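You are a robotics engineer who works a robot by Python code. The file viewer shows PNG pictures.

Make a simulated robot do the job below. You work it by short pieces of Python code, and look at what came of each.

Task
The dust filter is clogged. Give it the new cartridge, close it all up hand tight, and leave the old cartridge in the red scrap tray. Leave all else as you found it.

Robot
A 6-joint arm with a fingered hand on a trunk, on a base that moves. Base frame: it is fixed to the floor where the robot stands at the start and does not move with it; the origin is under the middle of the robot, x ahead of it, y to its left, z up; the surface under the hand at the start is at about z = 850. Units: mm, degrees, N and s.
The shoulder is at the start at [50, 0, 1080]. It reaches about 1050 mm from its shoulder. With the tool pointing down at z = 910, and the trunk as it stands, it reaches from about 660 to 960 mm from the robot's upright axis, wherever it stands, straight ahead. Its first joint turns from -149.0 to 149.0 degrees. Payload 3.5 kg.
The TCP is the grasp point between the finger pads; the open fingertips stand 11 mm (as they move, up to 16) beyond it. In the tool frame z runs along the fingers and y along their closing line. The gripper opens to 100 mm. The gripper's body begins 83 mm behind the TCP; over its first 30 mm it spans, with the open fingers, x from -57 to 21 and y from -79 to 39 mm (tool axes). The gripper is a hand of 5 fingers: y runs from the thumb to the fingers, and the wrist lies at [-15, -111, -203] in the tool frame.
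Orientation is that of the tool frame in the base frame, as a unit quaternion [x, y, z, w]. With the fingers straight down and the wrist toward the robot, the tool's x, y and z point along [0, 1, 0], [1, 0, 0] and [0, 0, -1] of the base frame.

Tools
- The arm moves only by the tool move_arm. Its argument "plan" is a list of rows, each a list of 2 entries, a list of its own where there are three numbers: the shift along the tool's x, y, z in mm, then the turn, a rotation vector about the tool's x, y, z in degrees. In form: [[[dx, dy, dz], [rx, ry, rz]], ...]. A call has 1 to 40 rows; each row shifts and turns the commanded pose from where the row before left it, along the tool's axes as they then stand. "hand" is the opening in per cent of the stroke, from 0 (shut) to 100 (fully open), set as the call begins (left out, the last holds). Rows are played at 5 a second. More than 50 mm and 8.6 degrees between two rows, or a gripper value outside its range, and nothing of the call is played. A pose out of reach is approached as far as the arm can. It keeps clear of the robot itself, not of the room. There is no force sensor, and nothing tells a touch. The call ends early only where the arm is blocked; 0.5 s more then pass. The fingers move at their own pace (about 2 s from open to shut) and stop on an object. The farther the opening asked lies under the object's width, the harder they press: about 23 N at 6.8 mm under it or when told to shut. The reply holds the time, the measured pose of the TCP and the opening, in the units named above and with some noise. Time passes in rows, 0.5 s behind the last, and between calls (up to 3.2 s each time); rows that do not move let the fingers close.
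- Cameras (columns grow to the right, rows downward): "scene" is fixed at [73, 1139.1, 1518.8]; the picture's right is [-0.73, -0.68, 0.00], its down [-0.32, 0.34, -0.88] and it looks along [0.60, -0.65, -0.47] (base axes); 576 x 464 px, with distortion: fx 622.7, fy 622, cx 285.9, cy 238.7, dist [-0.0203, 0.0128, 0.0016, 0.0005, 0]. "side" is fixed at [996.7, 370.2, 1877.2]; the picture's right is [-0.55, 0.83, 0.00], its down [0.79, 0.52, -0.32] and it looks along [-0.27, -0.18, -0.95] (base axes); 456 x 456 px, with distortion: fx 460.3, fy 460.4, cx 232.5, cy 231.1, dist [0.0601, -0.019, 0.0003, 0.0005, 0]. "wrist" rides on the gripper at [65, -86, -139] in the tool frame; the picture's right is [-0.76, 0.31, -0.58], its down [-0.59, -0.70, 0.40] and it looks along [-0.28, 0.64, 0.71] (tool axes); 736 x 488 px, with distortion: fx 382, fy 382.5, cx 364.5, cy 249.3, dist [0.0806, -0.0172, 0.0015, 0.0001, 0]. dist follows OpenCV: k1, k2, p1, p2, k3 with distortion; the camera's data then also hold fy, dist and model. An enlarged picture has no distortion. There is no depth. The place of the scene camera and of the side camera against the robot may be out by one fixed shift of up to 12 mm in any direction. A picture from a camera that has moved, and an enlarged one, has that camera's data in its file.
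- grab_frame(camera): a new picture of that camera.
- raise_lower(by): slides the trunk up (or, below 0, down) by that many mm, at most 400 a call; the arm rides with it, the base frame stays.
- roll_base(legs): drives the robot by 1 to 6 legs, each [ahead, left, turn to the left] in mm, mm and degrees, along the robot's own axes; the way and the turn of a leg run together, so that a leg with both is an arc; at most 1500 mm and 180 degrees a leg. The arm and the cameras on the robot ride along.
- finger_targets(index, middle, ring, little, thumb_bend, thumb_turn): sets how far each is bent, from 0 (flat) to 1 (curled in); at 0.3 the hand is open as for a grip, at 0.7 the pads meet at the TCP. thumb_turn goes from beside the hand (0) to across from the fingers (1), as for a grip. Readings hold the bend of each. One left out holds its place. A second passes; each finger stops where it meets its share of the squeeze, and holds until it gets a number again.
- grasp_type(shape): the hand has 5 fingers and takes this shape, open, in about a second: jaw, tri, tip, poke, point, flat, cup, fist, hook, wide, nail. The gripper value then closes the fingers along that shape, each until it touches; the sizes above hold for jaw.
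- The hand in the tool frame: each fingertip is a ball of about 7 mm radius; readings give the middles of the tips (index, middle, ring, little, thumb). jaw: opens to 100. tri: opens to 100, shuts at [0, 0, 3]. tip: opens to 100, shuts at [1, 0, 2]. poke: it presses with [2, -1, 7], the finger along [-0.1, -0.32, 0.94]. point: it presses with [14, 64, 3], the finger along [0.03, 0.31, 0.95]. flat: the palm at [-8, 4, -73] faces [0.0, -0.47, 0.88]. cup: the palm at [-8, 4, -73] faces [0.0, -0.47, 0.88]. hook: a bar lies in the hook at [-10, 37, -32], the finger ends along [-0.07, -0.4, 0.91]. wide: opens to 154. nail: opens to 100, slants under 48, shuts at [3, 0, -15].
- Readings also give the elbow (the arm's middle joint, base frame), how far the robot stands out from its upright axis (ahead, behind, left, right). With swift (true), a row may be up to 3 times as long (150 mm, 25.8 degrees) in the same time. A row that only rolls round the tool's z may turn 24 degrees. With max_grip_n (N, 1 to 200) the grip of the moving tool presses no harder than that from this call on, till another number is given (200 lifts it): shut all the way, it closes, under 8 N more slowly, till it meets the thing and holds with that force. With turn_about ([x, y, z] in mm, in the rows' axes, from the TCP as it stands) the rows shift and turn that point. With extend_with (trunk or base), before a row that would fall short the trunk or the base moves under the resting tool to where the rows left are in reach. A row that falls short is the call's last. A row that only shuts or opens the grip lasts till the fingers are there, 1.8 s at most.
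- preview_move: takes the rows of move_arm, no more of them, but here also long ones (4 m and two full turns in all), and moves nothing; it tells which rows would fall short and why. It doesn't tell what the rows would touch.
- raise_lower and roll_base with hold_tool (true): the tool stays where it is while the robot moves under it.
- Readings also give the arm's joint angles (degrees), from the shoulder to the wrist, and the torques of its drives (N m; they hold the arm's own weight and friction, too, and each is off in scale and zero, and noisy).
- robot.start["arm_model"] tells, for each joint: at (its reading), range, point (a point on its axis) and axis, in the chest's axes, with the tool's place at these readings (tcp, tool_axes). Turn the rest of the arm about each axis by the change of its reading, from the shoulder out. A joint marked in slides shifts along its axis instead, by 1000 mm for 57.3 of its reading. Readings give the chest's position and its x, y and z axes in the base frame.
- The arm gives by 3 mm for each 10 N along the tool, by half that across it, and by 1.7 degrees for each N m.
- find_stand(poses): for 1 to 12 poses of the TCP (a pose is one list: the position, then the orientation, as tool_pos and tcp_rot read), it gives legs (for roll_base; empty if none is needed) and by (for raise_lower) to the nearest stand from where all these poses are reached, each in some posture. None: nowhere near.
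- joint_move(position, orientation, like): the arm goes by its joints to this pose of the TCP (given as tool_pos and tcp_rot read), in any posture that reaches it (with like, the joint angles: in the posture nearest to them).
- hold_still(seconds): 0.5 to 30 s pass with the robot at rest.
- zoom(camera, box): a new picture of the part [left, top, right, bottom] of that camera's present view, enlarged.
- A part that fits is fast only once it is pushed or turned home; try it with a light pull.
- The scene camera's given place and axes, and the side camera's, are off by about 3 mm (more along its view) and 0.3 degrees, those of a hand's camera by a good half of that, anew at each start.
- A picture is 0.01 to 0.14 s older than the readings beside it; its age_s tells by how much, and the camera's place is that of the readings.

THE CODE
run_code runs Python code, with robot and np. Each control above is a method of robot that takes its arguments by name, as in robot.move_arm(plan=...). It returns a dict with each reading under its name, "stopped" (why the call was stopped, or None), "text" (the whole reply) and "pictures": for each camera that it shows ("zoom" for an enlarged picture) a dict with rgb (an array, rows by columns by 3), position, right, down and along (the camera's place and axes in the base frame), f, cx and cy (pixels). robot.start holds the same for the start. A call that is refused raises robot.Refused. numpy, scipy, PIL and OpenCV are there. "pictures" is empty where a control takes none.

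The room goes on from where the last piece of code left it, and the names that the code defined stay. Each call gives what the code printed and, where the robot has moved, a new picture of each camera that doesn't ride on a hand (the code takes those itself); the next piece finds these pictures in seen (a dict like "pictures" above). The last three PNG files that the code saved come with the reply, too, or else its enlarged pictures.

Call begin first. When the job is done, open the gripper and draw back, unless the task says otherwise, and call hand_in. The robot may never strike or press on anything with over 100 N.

Request:
begin()

```text
The code runs in /workdir/runs/start0.
clock: 0.0
tool_pos: [584.6, 459.4, 1165.1]
tcp_rot: [0.707, 0.707, 0.0, 0.001]
opening: 100.1
shape: jaw
bend: [0.3, 0.3, 0.3, 0.3, 0.3, 0.98]
fingertips: [[5.8, 54.9, 0.0], [-10.7, 57.1, 4.5], [-28.6, 56.8, 0.0], [-43.0, 52.8, -21.7], [0.2, -57.5, 3.3]]
joint angles: [-46.2, 115.3, 0.0, 11.3, -25.7, -87.9, 40.8]
joint torques: [-1.66, 16.4, 0.96, 11.33, -0.82, 0.61, 0.1]
elbow: [411.3, 377.3, 1327.8]
trunk travel left (down, up): [-575.0, 135.0]
robot x, y, heading: [-1.4, -0.5, -0.2]
stands out: [655.0, 337.0, 544.0, 314.0]
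chest position: [-0.8, 1.3, 1079.6]
chest axes: [[1.0, 0.0, 0.0009], [0.0, 1.0, -0.0017], [-0.0009, 0.0017, 1.0]]
at 0 s; pictures: scene, side
```

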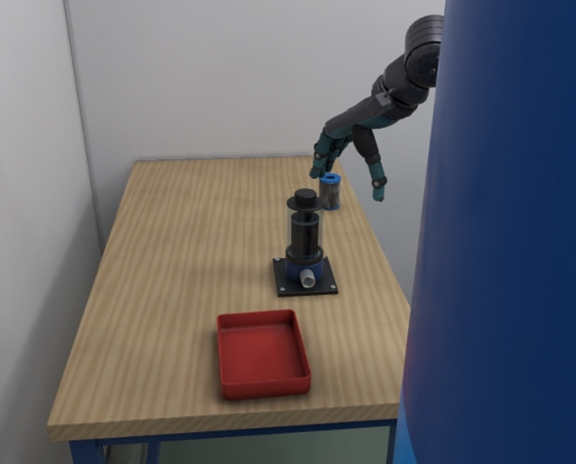

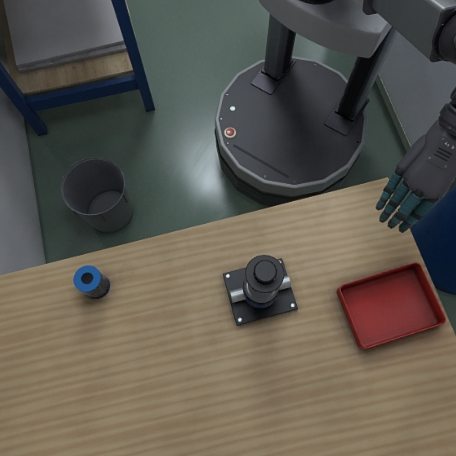

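```python
print(robot.start.keys())
print(robot.start['arm_model'])
for k,v in robot.start['pictures'].items():
    print(k,{a:b for a,b in v.items() if a!='rgb'})
r=robot.zoom(camera='scene',box=[255,165,365,305])
r=robot.zoom(camera='side',box=[210,240,310,340])
r=robot.zoom(camera='scene',box=[300,160,360,220])
```

```text
dict_keys(['stopped', 'text', 'clock', 'tool_pos', 'tcp_rot', 'opening', 'shape', 'bend', 'fingertips', 'joint angles', 'joint torques', 'elbow', 'trunk travel left (down, up)', 'robot x, y, heading', 'stands out', 'chest position', 'chest axes', 'pictures', 'arm_model'])
{'at': [-46.2, 115.26, 0.0, 11.3, -25.74, -87.92, 40.8], 'range': [[-147.0, 147.0], [38.0, 138.0], [0.0, 0.0], [0.0, 19.0], [-164.0, 164.0], [-115.0, 115.0], [-172.0, 172.0]], 'point': [[50.8, -1.6, -129.7], [51.0, -1.8, 0.3], [276.4, 232.9, 154.1], [412.5, 374.5, 246.9], [412.5, 374.5, 246.9], [475.1, 439.7, 289.6], [514.2, 439.9, 237.7]], 'axis': [[-0.0009, 0.0017, -1.0], [0.7217, -0.6922, -0.0018], [0.0, 0.0, 0.0], [0.6264, 0.652, 0.4273], [0.6264, 0.652, 0.4273], [0.5222, -0.7579, 0.391], [0.6012, 0.0019, -0.7991]], 'slides': [False, False, False, True, False, False, False], 'tcp': [586.1, 455.2, 86.6], 'tool_axes': [[-0.0001, 1.0, 0.0023], [1.0, 0.0001, -0.0008], [-0.0008, 0.0023, -1.0]]}
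scene {'position': array([  73. , 1139.1, 1518.8]), 'right': array([-0.7339, -0.6793,  0.    ]), 'down': array([-0.3171,  0.3426, -0.8844]), 'along': array([ 0.6007, -0.649 , -0.4668]), 'f': 622.7, 'cx': 285.9, 'cy': 238.7, 'fy': 622.0, 'dist': array([-0.0203,  0.0128,  0.0016,  0.0005,  0.    ]), 'model': 'radial', 'age_s': 0.023}
wrist {'position': array([ 498. ,  523.9, 1305.1]), 'right': array([ 0.3057, -0.7557,  0.5792]), 'down': array([-0.7032, -0.5894, -0.3978]), 'along': array([ 0.642 , -0.2856, -0.7116]), 'f': 382.0, 'cx': 364.5, 'cy': 249.3, 'fy': 382.5, 'dist': array([ 0.0806, -0.0172,  0.0015,  0.0001,  0.    ]), 'model': 'radial', 'age_s': 0.042}
side {'position': array([ 996.7,  370.2, 1877.2]), 'right': array([-0.5506,  0.8348,  0.    ]), 'down': array([ 0.7895,  0.5207, -0.3248]), 'along': array([-0.2711, -0.1788, -0.9458]), 'f': 460.3, 'cx': 232.5, 'cy': 231.1, 'fy': 460.4, 'dist': array([ 0.0601, -0.019 ,  0.0003,  0.0005,  0.    ]), 'model': 'radial', 'age_s': 0.043}
at 0 s; pictures: 002_zoom.png, 003_zoom.png, 004_zoom.png
```

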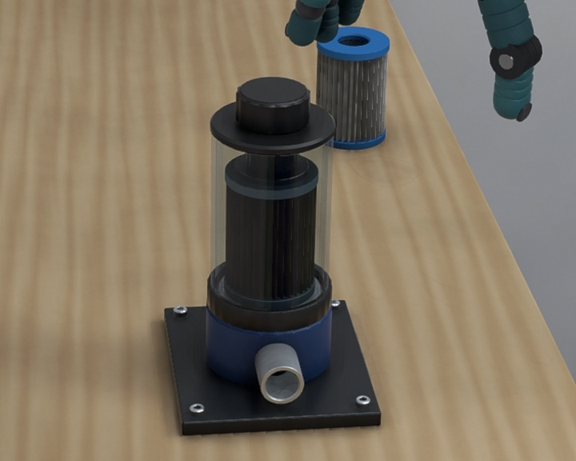

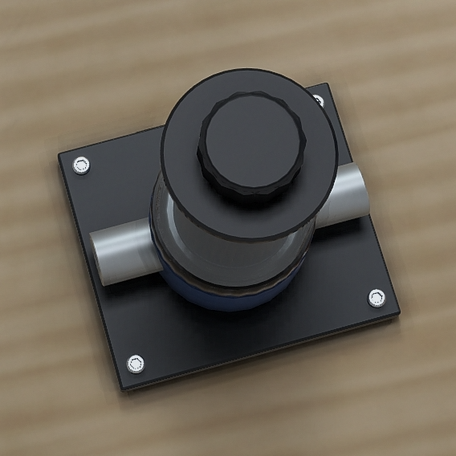

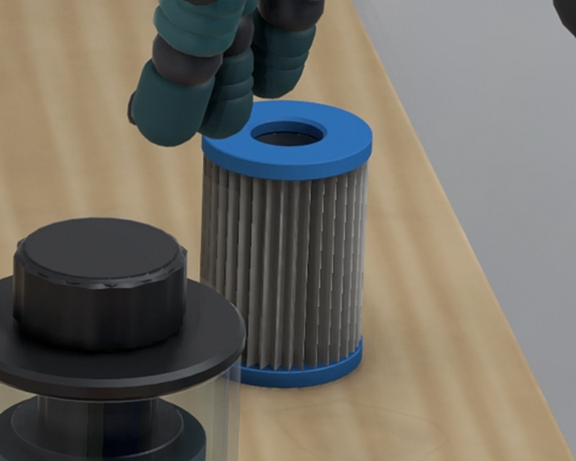

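```python
import cv2
from PIL import Image
from scipy.spatial.transform import Rotation as Rot
def save(p,name,gain=1.0,gamma=1.0,scale=1):
    a=p['rgb'] if isinstance(p,dict) else p
    a=np.clip(((a/255.0)*gain),0,1)**gamma
    im=Image.fromarray((a*255).astype(np.uint8))
    if scale!=1: im=im.resize((int(im.width*scale),int(im.height*scale)),Image.LANCZOS)
    im.save(name)
z1=robot.zoom(camera='scene',box=[265,180,345,244])['pictures']['zoom']
z2=robot.zoom(camera='scene',box=[265,230,345,294])['pictures']['zoom']
print({a:b for a,b in z1.items() if a!='rgb'})
save(z1,'a.png',gamma=0.55,scale=1.5);save(z2,'b.png',gamma=0.55,scale=1.5)
w=robot.grab_frame(camera='wrist')['pictures']['wrist']
save(w,'c.png',scale=1.5)
```

```text
{'position': array([  73. , 1139.1, 1518.8]), 'right': array([-0.7339, -0.6793,  0.    ]), 'down': array([-0.3171,  0.3426, -0.8844]), 'along': array([ 0.6007, -0.649 , -0.4668]), 'f': 4477.8, 'cx': 150.5, 'cy': 422.5, 'age_s': 0.023}
at 0 s; pictures: a.png, b.png, c.png
```

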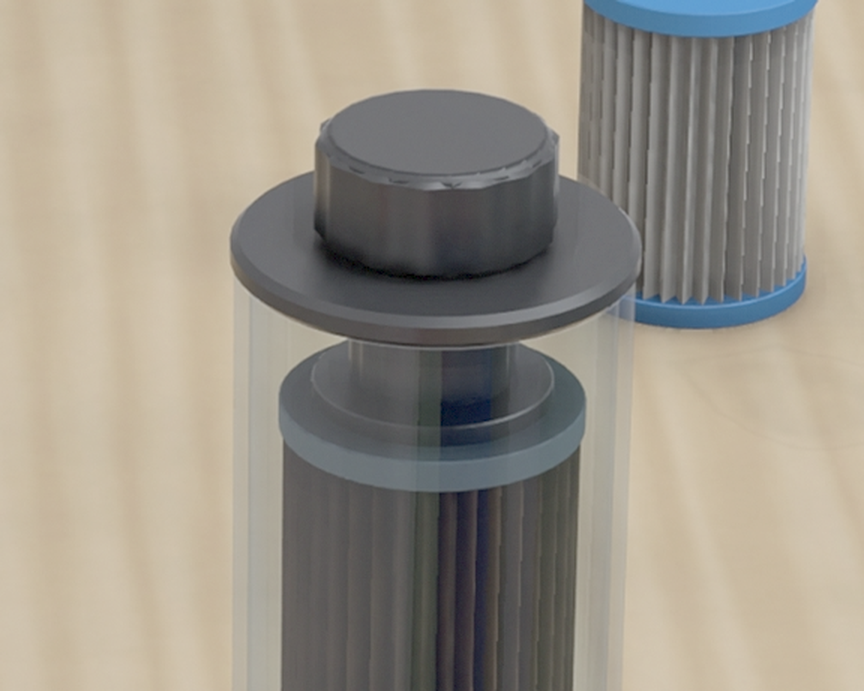

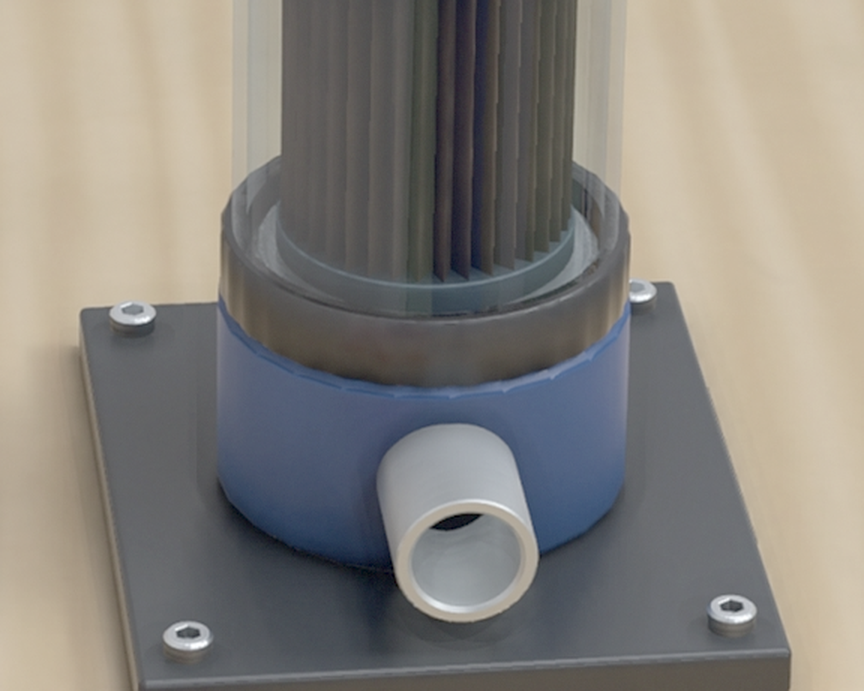

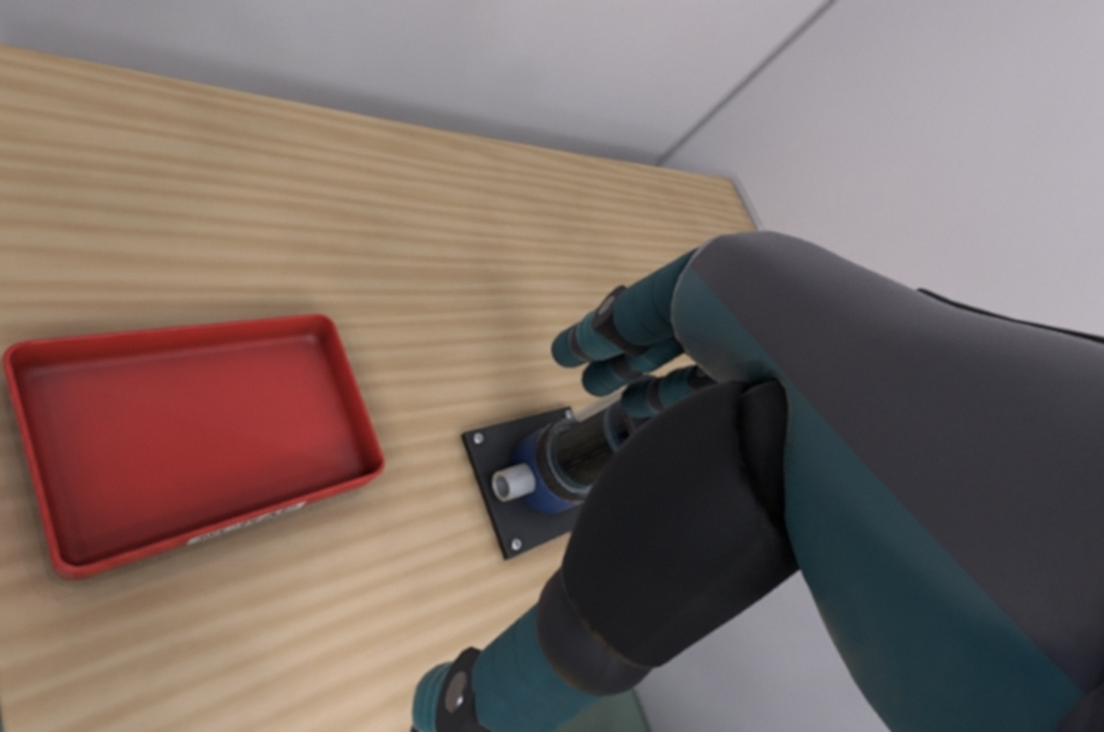

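```python
def ray(p,u,v):
    fx=p['f'];fy=p.get('fy',fx)
    if 'dist' in p and p['dist'] is not None:
        K=np.array([[fx,0,p['cx']],[0,fy,p['cy']],[0,0,1]])
        x,y=cv2.undistortPoints(np.array([[[u,v]]],float),K,np.array(p['dist'],float))[0,0]
    else:
        x=(u-p['cx'])/fx;y=(v-p['cy'])/fy
    d=np.array(p['along'])+x*np.array(p['right'])+y*np.array(p['down'])
    return np.array(p['position'],float),d/np.linalg.norm(d)
def proj(p,P):
    P=np.atleast_2d(np.array(P,float))-np.array(p['position'])
    z=P@p['along'];x=P@p['right']/z;y=P@p['down']/z
    if 'dist' in p and p['dist'] is not None:
        k1,k2,p1,p2,k3=p['dist'];r2=x*x+y*y
        f=1+k1*r2+k2*r2*r2+k3*r2**3
        x,y=x*f+2*p1*x*y+p2*(r2+2*x*x),y*f+p1*(r2+2*y*y)+2*p2*x*y
    return np.stack([p['cx']+p['f']*x,p['cy']+p.get('fy',p['f'])*y],1)
def tri(*rs):
    A=np.zeros((3,3));b=np.zeros(3)
    for o,d in rs:
        M=np.eye(3)-np.outer(d,d);A+=M;b+=M@o
    P=np.linalg.solve(A,b)
    return P,[round(float(np.linalg.norm(np.cross(P-o,d))),1) for o,d in rs]
def atz(r,z):
    o,d=r;return o+d*(z-o[2])/d[2]
np.set_printoptions(precision=2,suppress=True,linewidth=160)
s1=robot.zoom(camera='side',box=[210,240,310,340])['pictures']['zoom']
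s2=robot.zoom(camera='side',box=[55,245,131,321])['pictures']['zoom']
c2=robot.zoom(camera='scene',box=[300,160,360,220])['pictures']['zoom']
print('knob top',tri(ray(z1,437/1.5,132/1.5),ray(s1,253,139)))
for nm,a,b in [('b1',(133,313),(136,363)),('b2',(187,636),(377,297)),('b3',(731,611),(317,101)),('b4',(638,290),(81,164))]:
    print(nm,tri(ray(z2,a[0]/1.5,a[1]/1.5),ray(s1,*b)))
save(s2,'a.png',scale=1.5)
print(c2['rgb'].shape)
```

```text
knob top (array([ 789.21,  307.34, 1041.07]), [1.9, 1.9])
b1 (array([868.22, 304.96, 861.97]), [1.3, 1.3])
b2 (array([778.04, 385.24, 863.13]), [1.7, 1.7])
b3 (array([711.05, 310.33, 862.84]), [2.4, 2.4])
b4 (array([801.6 , 229.08, 861.44]), [1.5, 1.5])
(461, 576, 3)
at 0 s; pictures: a.png
```

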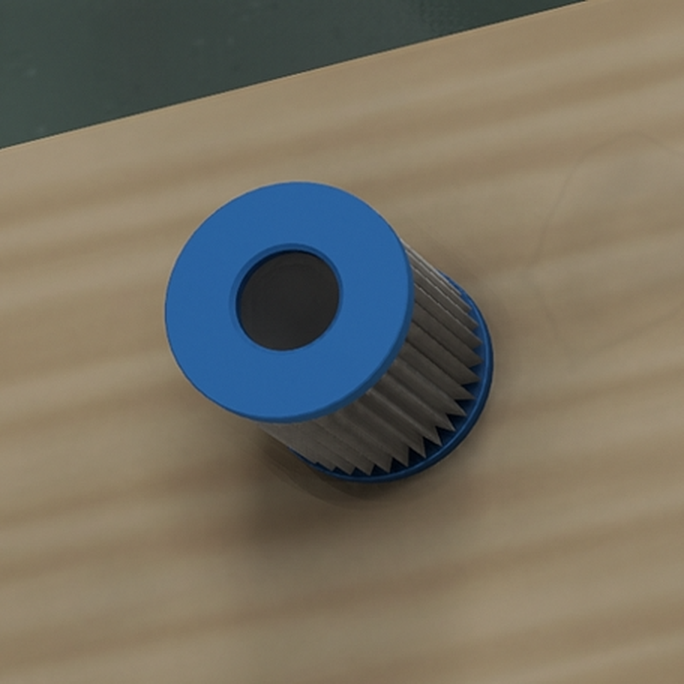

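```python
print('new top',tri(ray(c2,288,130),ray(s2,289/1.5,297/1.5)))
def circ(c,r,n=90):
    a=np.linspace(0,2*np.pi,n+1);return np.stack([c[0]+r*np.cos(a),c[1]+r*np.sin(a),np.full(n+1,c[2])],1)
def overlay(p,curves,name,gamma=0.6,scale=1.5,pts=()):
    a=((p['rgb']/255.0)**gamma*255).astype(np.uint8)
    a=cv2.resize(a,None,fx=scale,fy=scale,interpolation=cv2.INTER_CUBIC)
    cols=[(255,0,0),(0,255,0),(255,255,0),(0,255,255),(255,0,255),(255,128,0)]
    for i,c in enumerate(curves):
        q=(proj(p,c)+0.5)*scale-0.5
        cv2.polylines(a,[np.round(q*16).astype(np.int32)],False,cols[i%6],1,cv2.LINE_AA,4)
    for P in pts:
        q=((proj(p,P)+0.5)*scale-0.5)[0]
        cv2.drawMarker(a,(int(round(q[0])),int(round(q[1]))),(255,0,0),cv2.MARKER_CROSS,12,1)
    Image.fromarray(a).save(name)
def axis_meas(p,u,v,c):
    # ray closest to the vertical axis c: return height and signed radius
    o,d=ray(p,u,v);dh=d[:2];t=((np.array(c[:2])-o[:2])@dh)/(dh@dh);P=o+t*d
    return P[2],np.cross(dh/np.linalg.norm(dh),np.array(c[:2])-P[:2])
C=(789.5,307.3)
for nm,p,l,r in [('knobtop',z1,(328,132),(547,132)),('knob',z1,(314,150),(559,150)),('knobbot',z1,(314,222),(558,222)),('lid',z1,(230,245),(642,250)),('bowl',z1,(233,400),(634,400)),('nut',z1,(348,370),(520,370)),('washer',z1,(311,378),(554,378)),('cart',z1,(278,400),(586,400)),('cartb',z2,(277,225),(577,225)),('ring',z2,(221,228),(631,228)),('ringb',z2,(219,290),(631,290)),('baseb',z2,(219,470),(626,470))]:
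    a=axis_meas(p,l[0]/1.5,l[1]/1.5,C);b=axis_meas(p,r[0]/1.5,r[1]/1.5,C)
    print(nm,np.round([a[0],b[0],b[1]-a[1],(a[1]+b[1])/2],1))
N=tri(ray(c2,288,130),ray(s2,289/1.5,297/1.5))[0]
for nm,l,r in [('top',(201,135),(373,135)),('hole',(249,130),(327,130)),('bot',(200,352),(363,352))]:
    a=axis_meas(c2,*l,N);b=axis_meas(c2,*r,N)
    print(nm,np.round([a[0],b[0],b[1]-a[1],(a[1]+b[1])/2],1))
sd=robot.start['pictures']['side'];sc=robot.start['pictures']['scene']
for a,b in [((339,288),(294,311)),((418,264),(310,377)),((445,320),(221,383)),((364,349),(217,316))]:
    print('tray',tri(ray(sd,*a),ray(sc,*b)))
for u,v in [(388,178),(0,275),(456,345)]:
    print('table',atz(ray(sd,u,v),850))
for u,v in [(48,428),(135,160),(338,156),(405,403)]:
    print('table sc',atz(ray(sc,u,v),850))
```

```text
new top (array([979.76,  -5.62, 926.44]), [1.3, 1.3])
knobtop [1040.3 1040.9   38.9   -1.6]
knob [1036.9 1037.5   43.6   -1.7]
knobbot [1022.8 1023.5   43.6   -1.6]
lid [1018.4 1018.6   73.8   -1.5]
bowl [987.6 988.7  72.7  -1.5]
nut [993.5 994.   31.1  -1.5]
washer [991.9 992.6  44.   -1.8]
cart [987.5 988.4  55.8  -1.8]
cartb [911.9 913.   55.9  -1.6]
ring [911.5 912.8  76.5  -1.8]
ringb [898.2 899.6  77.2  -1.9]
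baseb [858.8 860.4  77.4  -1.8]
top [923.6 925.3  56.3  -1.5]
hole [925.7 926.5  25.5  -1.2]
bot [845.1 847.1  54.6  -0.8]
tray (array([692.87, 448.33, 882.  ]), [0.2, 0.2])
tray (array([551.84, 566.37, 885.25]), [0.7, 0.7])
tray (array([635.55, 668.27, 889.23]), [4.8, 4.8])
tray (array([778.7 , 554.19, 884.76]), [1.1, 1.1])
table [379.33 417.04 850.  ]
table [1078.24 -204.16  850.  ]
table [653.95 717.62 850.  ]
table sc [786.17 881.26 850.  ]
table sc [1618.24  144.09  850.  ]
table sc [1187.03 -300.66  850.  ]
table sc [432.41 481.76 850.  ]
at 0 s; pictures: none, as the robot has not moved
```

```python
from scipy.optimize import least_squares
AM=robot.start['arm_model']
q0=np.array(AM['at']);JP=np.array(AM['point']);JA=np.array(AM['axis']);RG=np.array(AM['range'])
def fk_chest(q,full=False):
    R=np.eye(3);t=np.zeros(3);pts=[];axs=[]
    for i in range(7):
        pts.append(R@JP[i]+t);axs.append(R@JA[i])
        if np.linalg.norm(JA[i])<.5: continue
        d=q[i]-q0[i]
        if AM['slides'][i]:
            t=t+R@JA[i]*d*1000/57.3
        else:
            Ri=Rot.from_rotvec(JA[i]/np.linalg.norm(JA[i])*np.radians(d)).as_matrix()
            t=t+R@(JP[i]-Ri@JP[i]);R=R@Ri
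    out=(R@np.array(AM['tcp'])+t,R@np.array(AM['tool_axes']).T)
    return out+(np.array(pts),np.array(axs)) if full else out
R0=np.array([[0,1,0],[1,0,0],[0,0,-1.]]).T
def Rz(a): return Rot.from_euler('z',a,degrees=True).as_matrix()
def Rd(yaw): return Rz(yaw)@R0
idx=[0,1,3,4,5,6]
def ik(P,R,chest,qi):
    def f(x):
        q=np.zeros(7);q[idx]=x;p,r=fk_chest(q)
        return np.r_[p+chest-P,Rot.from_matrix(r@R.T).as_rotvec()*300]
    s=least_squares(f,np.array(qi)[idx]);q=np.zeros(7);q[idx]=s.x
    return q,np.linalg.norm(s.fun)
ch=np.array([-0.8,1.3,1079.6])
for z in (1032,):
  for dz in (0,130):
    print('z',z,'trunk',dz)
    for sgn in (1,-1):
        q=q0.copy()
        for y in range(0,181,20):
            q,e=ik(np.array([*C,z]),Rd(21+sgn*y),ch+[0,0,dz],q)
            ok=np.all((q>=RG[:,0]-1e-6)&(q<=RG[:,1]+1e-6))
            print(21+sgn*y,q.round(1),round(e,1),ok)
r=robot.grasp_type(shape='tri');print(r['text'])
```

```text
z 1032 trunk 0
21 [-21.6 102.7   0.   13.   -0.5 -65.7   0.7] 0.0 True
41 [-18.6 102.5   0.   13.7  14.2 -68.2 -23.6] 0.0 True
61 [-16.3 102.1   0.   15.1  25.9 -75.4 -45.4] 0.0 True
81 [-14.9 101.5   0.   17.1  33.4 -85.4 -64. ] 0.0 True
101 [-14.6 101.    0.   19.2  37.1 -96.6 -80.5] 0.0 False
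121 [ -15.2  100.5    0.    21.4   37.4 -107.8  -96.3] 0.0 False
141 [ -16.7  100.1    0.    23.2   34.2 -118.3 -112.6] 0.0 False
161 [ -18.6   99.8    0.    24.6   27.4 -127.3 -130.9] 0.0 False
181 [ -20.9   99.7    0.    25.4   16.4 -133.8 -152.3] 0.0 False
201 [ -23.4   99.7    0.    25.5    1.9 -136.6 -176.6] 0.0 False
21 [-21.6 102.7   0.   13.   -0.5 -65.7   0.7] 0.0 True
1 [-24.9 102.6   0.   13.2 -15.2 -68.7  25. ] 0.0 True
-19 [-27.7 102.3   0.   14.2 -26.9 -76.5  46.9] 0.0 True
-39 [-29.7 101.8   0.   15.8 -34.2 -87.1  65.9] 0.0 True
-59 [-30.6 101.3   0.   17.9 -37.6 -98.7  82.8] 0.0 True
-79 [ -30.5  100.8    0.    20.1  -37.3 -110.3   99.2] 0.0 False
-99 [ -29.5  100.3    0.    22.1  -33.3 -120.8  116.4] 0.0 False
-119 [ -27.9  100.     0.    23.8  -25.3 -129.4  135.8] 0.0 False
-139 [ -25.8   99.8    0.    25.   -13.1 -135.   158.5] 0.0 False
-159 [ -23.4   99.7    0.    25.5    1.9 -136.6  183.4] 0.0 False
z 1032 trunk 130
21 [-21.6  92.1   0.   12.   -0.6 -55.1   0.8] 0.0 True
41 [-18.6  92.1   0.   12.7  15.6 -58.2 -26.7] 0.0 True
61 [-16.2  92.    0.   14.2  27.4 -66.5 -50.2] 0.0 True
81 [-14.9  91.9   0.   16.2  34.2 -77.5 -69.4] 0.0 True
101 [-14.6  91.8   0.   18.4  36.8 -89.3 -86.1] 0.0 True
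121 [ -15.2   91.7    0.    20.6   36.  -100.8 -101.7] 0.0 False
141 [ -16.6   91.7    0.    22.5   32.1 -111.3 -117.7] 0.0 False
161 [ -18.6   91.6    0.    23.9   25.  -119.9 -135.3] 0.0 False
181 [ -20.9   91.6    0.    24.7   14.6 -126.  -155.1] 0.0 False
201 [ -23.4   91.6    0.    24.8    1.7 -128.5 -177. ] 0.0 False
21 [-21.6  92.1   0.   12.   -0.6 -55.1   0.8] 0.0 True
1 [-24.8  92.1   0.   12.2 -16.7 -58.6  28.2] 0.0 True
-19 [-27.7  92.    0.   13.2 -28.4 -67.4  51.9] 0.0 True
-39 [-29.6  91.9   0.   14.9 -34.9 -78.9  71.5] 0.0 True
-59 [-30.6  91.8   0.   17.1 -37.1 -91.2  88.5] 0.0 True
-79 [ -30.5   91.8    0.    19.3  -35.7 -103.   104.7] 0.0 False
-99 [ -29.5   91.7    0.    21.4  -31.  -113.5  121.5] 0.0 False
-119 [ -27.9   91.6    0.    23.1  -22.9 -121.8  140. ] 0.0 False
-139 [ -25.7   91.6    0.    24.3  -11.6 -127.1  160.7] 0.0 False
-159 [ -23.4   91.6    0.    24.8    1.7 -128.5  183. ] 0.0 False
clock: 0.9
tool_pos: [584.9, 459.1, 1164.9]
tcp_rot: [0.707, 0.707, 0.0, 0.001]
opening: 100.0
shape: tri
bend: [0.31, 0.3, 0.9, 0.91, 0.29, 0.98]
fingertips: [[9.1, 54.0, -0.2], [-9.3, 56.7, 4.1], [-24.9, -15.1, -34.8], [-35.0, -13.8, -40.2], [0.2, -57.5, 3.3]]
joint angles: [-46.2, 115.2, 0.0, 11.3, -25.8, -87.9, 40.8]
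joint torques: [-1.87, 16.31, 0.93, 10.73, -0.78, 0.54, 0.12]
elbow: [411.3, 377.3, 1327.8]
trunk travel left (down, up): [-575.0, 135.0]
robot x, y, heading: [-1.4, -0.5, -0.2]
stands out: [655.0, 337.0, 544.0, 314.0]
chest position: [-0.8, 1.3, 1079.6]
chest axes: [[1.0, 0.0, 0.0009], [0.0, 1.0, -0.0017], [-0.0009, 0.0017, 1.0]]
at 1 s; pictures: scene, side
```

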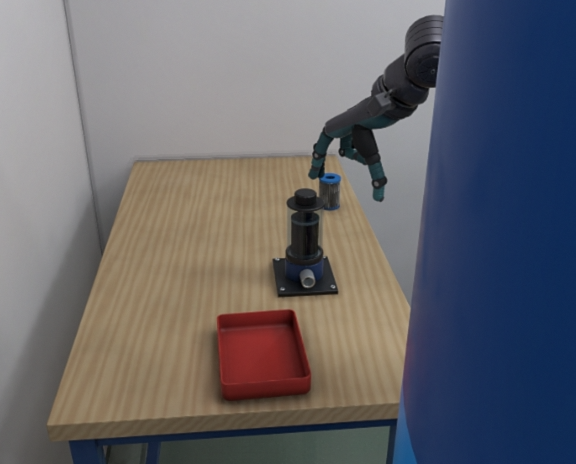

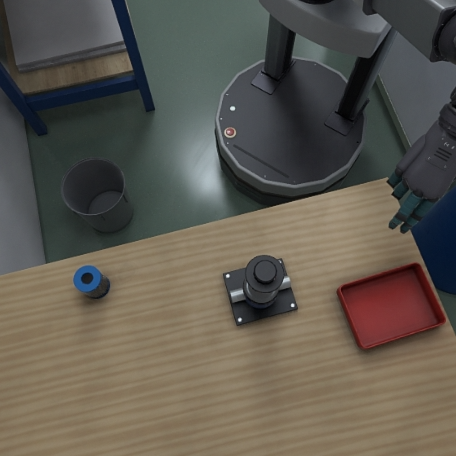

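```python
S={'P':np.array([584.8,459.2,1165.0]),'R':R0.copy(),'last':None}
def meas(r): return np.array(r['tool_pos']),Rot.from_quat(r['tcp_rot']).as_matrix()
def yaw_of(R):
    M=R@R0.T;return np.degrees(np.arctan2(M[1,0]-M[0,1],M[0,0]+M[1,1]))
def rep(r,tag=''):
    P,R=meas(r);S['last']=r
    e=np.degrees(Rot.from_matrix(R@S['R'].T).as_rotvec())
    print(tag,'t',r['clock'],'P',P,'yaw %.1f'%yaw_of(R),'errP',P-S['P'],'errR',e.round(1),'open',r['opening'],'tq',r['joint torques'],'STOP '+str(r['stopped']) if r['stopped'] else '')
def rows_for(poses,P=None,R=None):
    P=S['P'].copy() if P is None else P;R=S['R'].copy() if R is None else R
    rows=[]
    for Pn,Rn in poses:
        d=R.T@(np.array(Pn)-P);w=np.degrees(Rot.from_matrix(R.T@Rn).as_rotvec())
        w[np.abs(w)<1e-7]=0;d[np.abs(d)<1e-7]=0
        rows.append([[float(x) for x in d],[float(x) for x in w]]);P=np.array(Pn,float);R=Rn
    return rows
def interp(P0,Ra,P1,Rb,v,w):
    rv=Rot.from_matrix(Ra.T@Rb).as_rotvec()
    n=int(max(1,np.ceil(np.linalg.norm(P1-P0)/v-1e-9),np.ceil(np.degrees(np.linalg.norm(rv))/w-1e-9)))
    return [(P0+(P1-P0)*k/n,Ra@Rot.from_rotvec(rv*k/n).as_matrix()) for k in range(1,n+1)]
def play(poses,tag='',quiet=False,**kw):
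    for i in range(0,len(poses),40):
        ch_=poses[i:i+40]
        r=robot.move_arm(plan=rows_for(ch_),**kw)
        S['P'],S['R']=np.array(ch_[-1][0],float),ch_[-1][1]
        if r['stopped']:
            rep(r,tag);print(r['text']);raise RuntimeError('stopped')
    if not quiet: rep(r,tag)
    S['last']=r
    return r
def go(P=None,yaw=None,R=None,v=25,w=8,tag='',**kw):
    P=S['P'].copy() if P is None else np.array(P,float)
    R=(S['R'] if yaw is None else Rd(yaw)) if R is None else R
    return play(interp(S['P'],S['R'],P,R,v,w),tag,**kw)
def grip(h,n=1,tag='grip',**kw):
    return play([(S['P'],S['R'])]*n,tag,hand=h,**kw)
def wrist(): return robot.grab_frame(camera='wrist')['pictures']['wrist']
r=go([*C,1165],yaw=21)
r=go([*C,1110])
print(r['text'])
w1=wrist();save(w1,'a.png',gamma=0.7,scale=1.5)
```

```text
t 4.2 P [ 788.4  306.8 1165.4] yaw 20.8 errP [-1.1 -0.5  0.4] errR [-0.3  0.  -0.2] open 100.0 tq [-1.75, 18.95, 0.86, 10.03, -0.23, 0.75, 0.08] 
 t 5.2 P [ 789.2  307.  1111.2] yaw 20.8 errP [-0.3 -0.3  1.2] errR [-0.3  0.  -0.2] open 100.0 tq [-2.13, 18.15, 1.02, 8.15, -0.37, 0.85, 0.14] 
clock: 5.2
tool_pos: [789.2, 307.0, 1111.2]
tcp_rot: [0.568, 0.823, -0.002, 0.001]
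opening: 100.0
shape: tri
bend: [0.31, 0.3, 0.94, 0.95, 0.29, 0.98]
fingertips: [[9.1, 54.0, -0.2], [-9.3, 56.7, 4.1], [-24.5, -16.8, -41.5], [-34.5, -16.5, -48.7], [0.2, -57.5, 3.3]]
joint angles: [-21.5, 108.8, 0.0, 14.2, -0.5, -71.8, 0.6]
joint torques: [-2.13, 18.15, 1.02, 8.15, -0.37, 0.85, 0.14]
elbow: [604.2, 215.1, 1281.1]
joints allow a turn about the tool's z of: [80.0, -60.0]
trunk travel left (down, up): [-575.0, 135.0]
robot x, y, heading: [-1.4, -0.5, -0.2]
stands out: [862.0, 337.0, 352.0, 314.0]
chest position: [-0.5, 1.0, 1080.9]
chest axes: [[1.0, 0.0, 0.0004], [0.0, 1.0, -0.0013], [-0.0004, 0.0013, 1.0]]
at 5 s; pictures: scene, side, a.png
```

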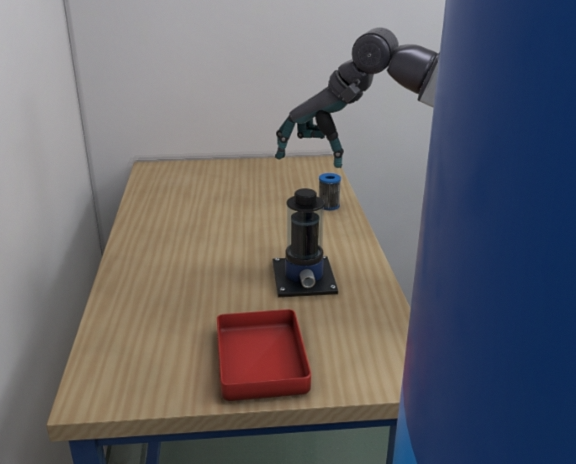

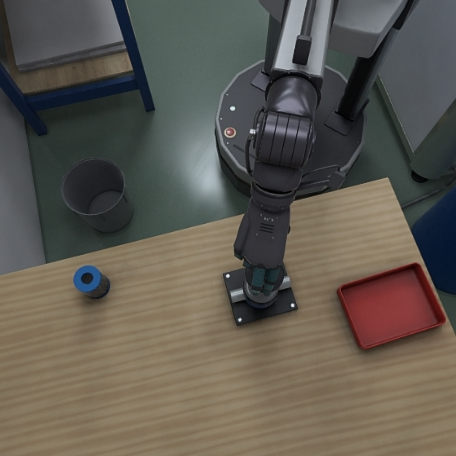

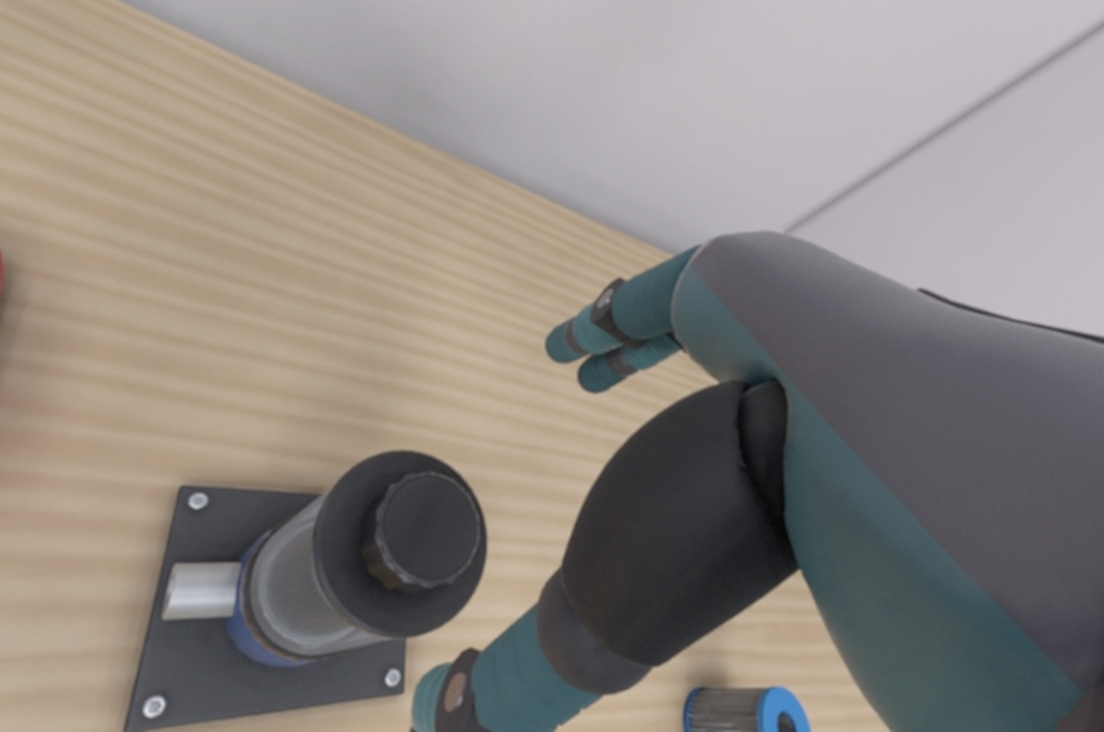

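```python
SIZE={'wrist':(736,488),'scene':(576,464),'side':(456,456)}
def camnow(cam):
    return wrist() if cam=='wrist' else robot.start['pictures'][cam]
def zoom_at(cam,P,half):
    p=camnow(cam);u,v=proj(p,P)[0];d=(np.array(P)-p['position'])@p['along']
    W,H=SIZE[cam];h=half*p['f']/d;wd=h*W/H
    l=int(np.clip(u-wd,0,W-2*wd));t=int(np.clip(v-h,0,H-2*h))
    return robot.zoom(camera=cam,box=[l,t,int(l+2*wd),int(t+2*h)])['pictures']['zoom']
V=[]
for y,nm in ((21,'a'),(75,'b'),(-45,'c')):
    go(yaw=y);robot.hold_still(seconds=0.5)
    p=zoom_at('wrist',[*C,1010],65);V.append(p)
    overlay(p,[circ([*C,1041],19.5),circ([*C,1019],37),circ([*C,912],38.3)],nm+'.png')
```

```text
t 5.5 P [ 789.2  307.2 1111.3] yaw 20.8 errP [-0.3 -0.1  1.3] errR [-0.3  0.  -0.2] open 100.0 tq [-1.72, 19.29, 1.01, 7.88, -0.34, 0.69, 0.09] 
 t 8.0 P [ 789.8  306.2 1112.7] yaw 75.1 errP [ 0.3 -1.1  2.7] errR [0.  0.  0.1] open 100.0 tq [-2.84, 19.36, 0.78, 7.85, 0.23, 0.46, 0.09] 
 t 11.8 P [ 790.   306.  1111.1] yaw -45.3 errP [ 0.5 -1.3  1.1] errR [-0.1 -0.1 -0.3] open 100.0 tq [-1.85, 19.08, 0.77, 6.74, -1.07, 0.22, 0.09]
at 12 s; pictures: scene, side, a.png, b.png, c.png
```

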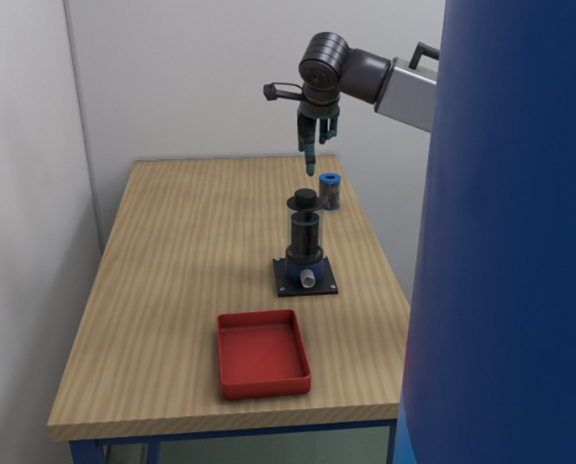

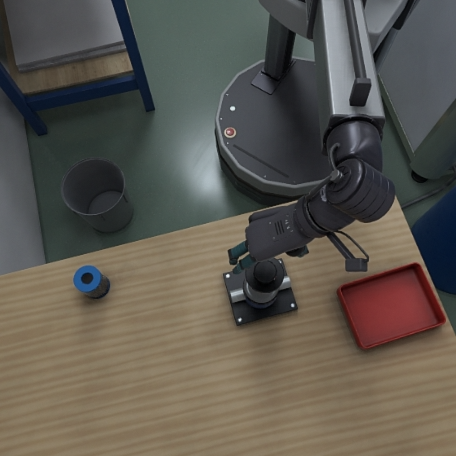

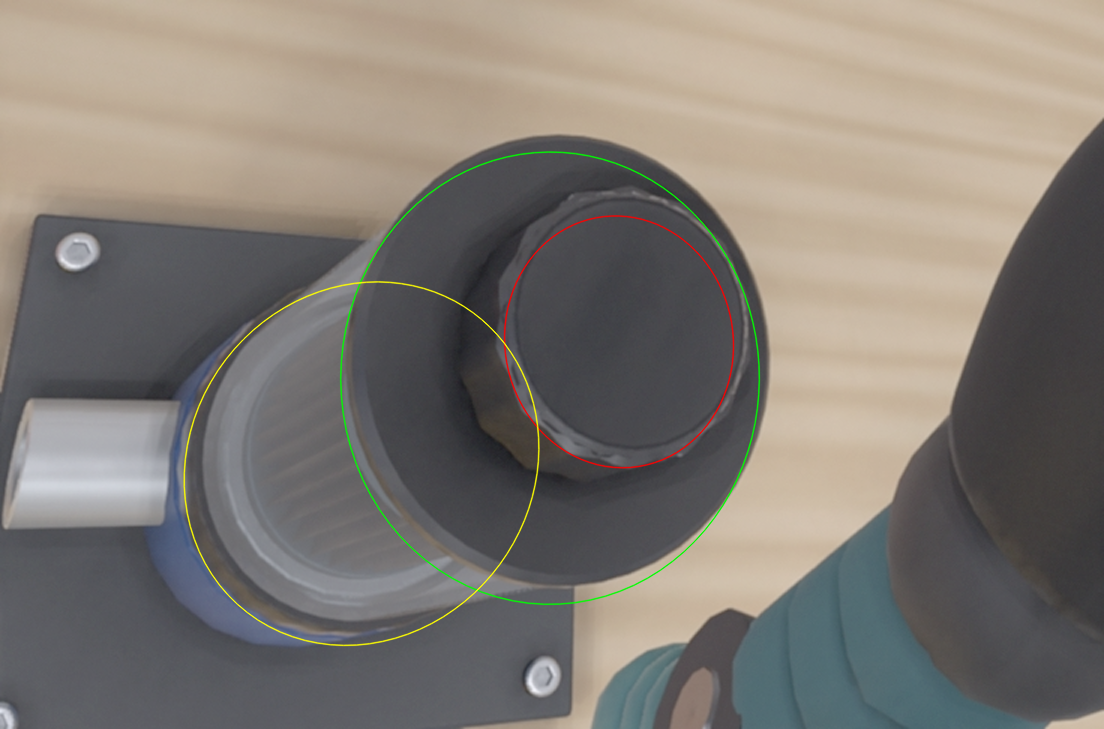

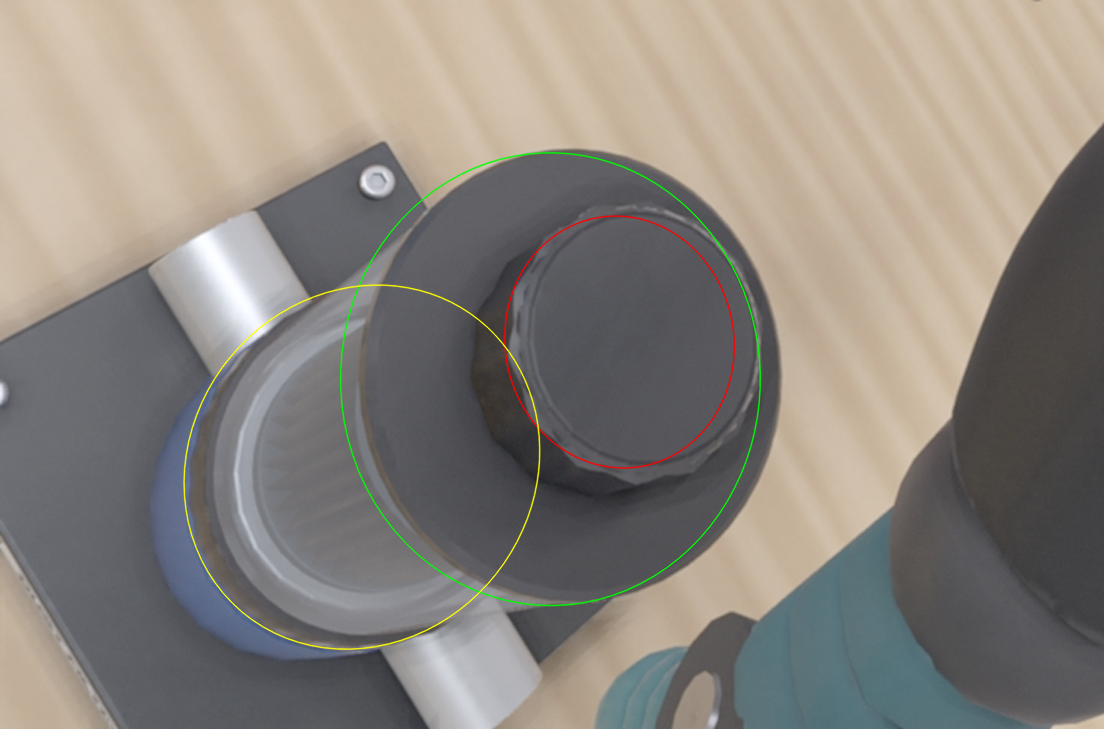

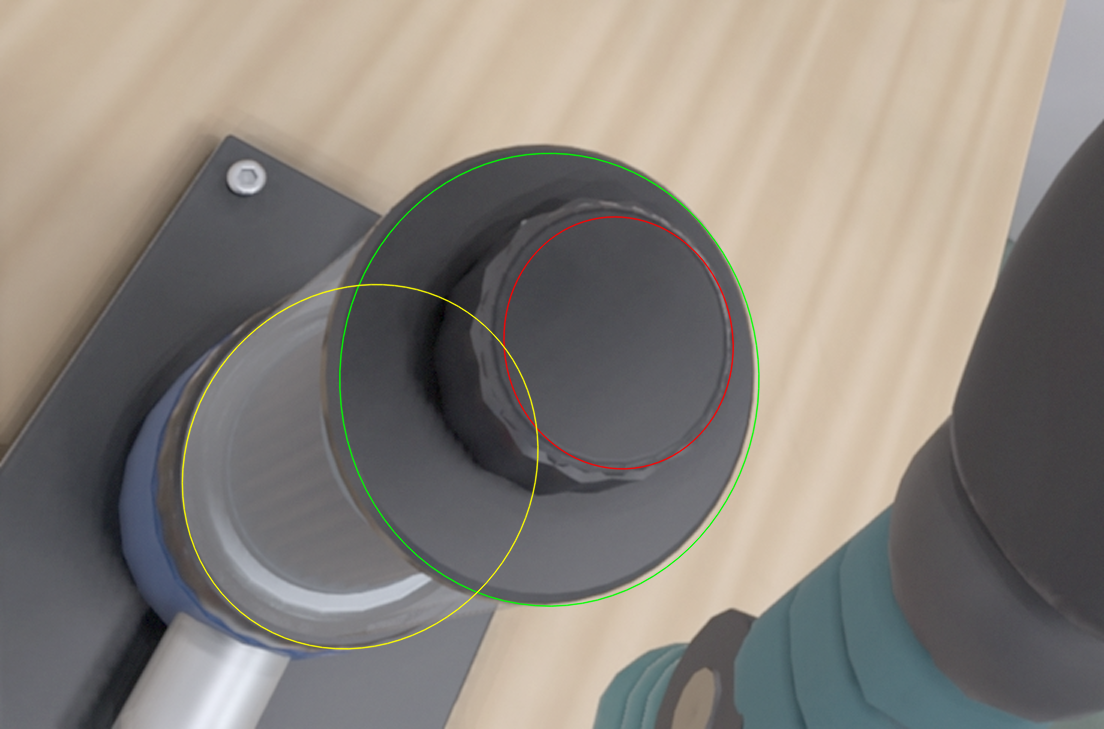

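```python
def px(u,v,s=1.5): return (u+.5)/s-.5,(v+.5)/s-.5
rs=[ray(p,*px(*uv)) for p,uv in zip(V,[(629,323),(642,339),(611,335)])]
print(tri(*rs))
for r_ in rs: print(atz(r_,1041))
print('bolt b1?',tri(ray(V[1],*px(377,181)),ray(V[0],*px(0,718))))
print(atz(ray(V[0],*px(77,251)),862),atz(ray(V[0],*px(543,676)),862),atz(ray(V[1],*px(377,181)),862),atz(ray(V[2],*px(246,177)),862))
for h in (70,56,44,30,60):
    r=grip(h,n=3);print(r['fingertips'],r['bend'])
```

```text
(array([ 791.62,  308.35, 1040.51]), [0.2, 1.1, 1.2])
[ 791.57  308.39 1041.  ]
[ 792.45  307.81 1041.  ]
[ 790.47  309.23 1041.  ]
bolt b1? (array([ 721.73,  318.59, 1055.14]), [21.8, 21.8])
[780.18 386.63 862.  ] [804.13 230.69 862.  ] [780.86 386.63 862.  ] [869.6 307.1 862. ]
grip t 13.8 P [ 789.8  306.  1111.2] yaw -45.2 errP [ 0.3 -1.3  1.2] errR [-0.3  0.  -0.2] open 69.6 tq [-1.61, 19.43, 0.85, 7.8, -1.04, 0.28, 0.0] 
[[7.8, 41.9, 3.4], [-9.2, 42.4, 3.1], [-24.5, -16.8, -41.5], [-32.4, -16.6, -49.9], [0.1, -43.2, 3.4]] [0.42, 0.42, 0.94, 0.96, 0.42, 0.99]
grip t 15.2 P [ 789.8  306.  1111.2] yaw -45.2 errP [ 0.3 -1.3  1.2] errR [-0.3  0.  -0.2] open 54.5 tq [-1.7, 19.61, 0.88, 7.27, -0.98, 0.25, 0.13] 
[[9.3, 34.8, 4.5], [-9.3, 35.2, 3.7], [-24.0, -16.5, -40.9], [-33.4, -16.1, -47.5], [0.0, -36.5, 3.0]] [0.48, 0.48, 0.93, 0.95, 0.49, 1.0]
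grip t 16.6 P [ 789.8  306.  1111.2] yaw -45.2 errP [ 0.3 -1.3  1.2] errR [-0.3  0.  -0.2] open 43.5 tq [-1.7, 19.77, 0.8, 7.23, -1.05, 0.28, 0.08] 
[[9.6, 28.8, 4.1], [-9.4, 29.0, 4.2], [-23.3, -17.0, -41.9], [-33.3, -15.6, -48.5], [0.1, -29.5, 3.4]] [0.53, 0.53, 0.94, 0.96, 0.53, 1.0]
grip t 18.0 P [ 789.8  306.  1111.2] yaw -45.2 errP [ 0.3 -1.3  1.2] errR [-0.3  0.  -0.2] open 30.4 tq [-1.95, 19.71, 0.74, 7.07, -1.0, 0.26, 0.08] 
[[9.5, 21.8, 2.9], [-9.0, 20.9, 4.0], [-24.4, -16.8, -41.0], [-33.3, -15.6, -48.5], [0.2, -20.9, 3.3]] [0.59, 0.59, 0.94, 0.96, 0.59, 1.0]
grip t 19.4 P [ 789.8  306.  1111.2] yaw -45.2 errP [ 0.3 -1.3  1.2] errR [-0.3  0.  -0.2] open 58.4 tq [-1.54, 19.84, 0.8, 7.54, -1.02, 0.27, 0.12] 
[[9.0, 36.8, 4.3], [-8.8, 37.3, 4.3], [-24.4, -16.8, -41.0], [-33.3, -15.6, -48.5], [-0.5, -36.8, 2.9]] [0.47, 0.46, 0.94, 0.96, 0.46, 1.0]
at 19 s; pictures: scene, side
```

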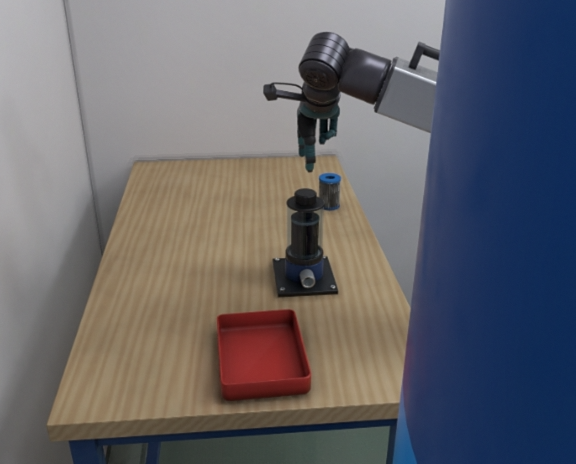

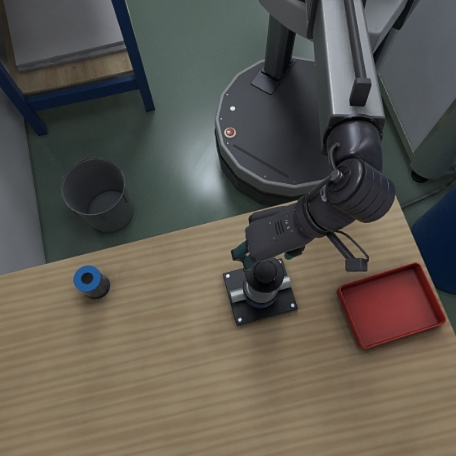

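```python
C=np.array([791.8,308.5])
def settle(P,n=1,tag='settle'):
    # correct the commanded pose so that the measured one is at P (free air only)
    for _ in range(n):
        r=robot.hold_still(seconds=0.5);Pm,Rm=meas(r)
        r=go(S['P']+np.array(P)-Pm,tag=tag)
    return r
go([*C,1060],yaw=-50,hand=70)
go([*C,1040],v=8)
settle([*C,1034.5])
p=zoom_at('scene',[*C,1040],70);save(p,'a.png',gamma=0.6,scale=1.5)
p=zoom_at('wrist',[*C,1030],60);save(p,'b.png',gamma=0.6,scale=1.5)
```

```text
t 20.4 P [ 793.8  305.  1058.4] yaw -50.1 errP [ 2.  -3.5 -1.6] errR [-0.   0.1 -0.1] open 69.2 tq [-1.52, 20.18, 0.76, 6.2, -1.05, 0.17, 0.02] 
 t 21.4 P [ 792.6  307.2 1038.7] yaw -49.9 errP [ 0.8 -1.3 -1.3] errR [-0.1  0.1  0.1] open 69.2 tq [-2.03, 19.78, 0.88, 4.55, -1.06, 0.26, 0.12] 
settle t 22.4 P [ 791.4  308.3 1034.6] yaw -49.9 errP [ 0.4 -1.6 -0.9] errR [-0.1  0.1  0.1] open 69.3 tq [-1.68, 20.07, 1.08, 4.47, -1.07, 0.15, 0.13]
at 22 s; pictures: scene, side, a.png, b.png
```

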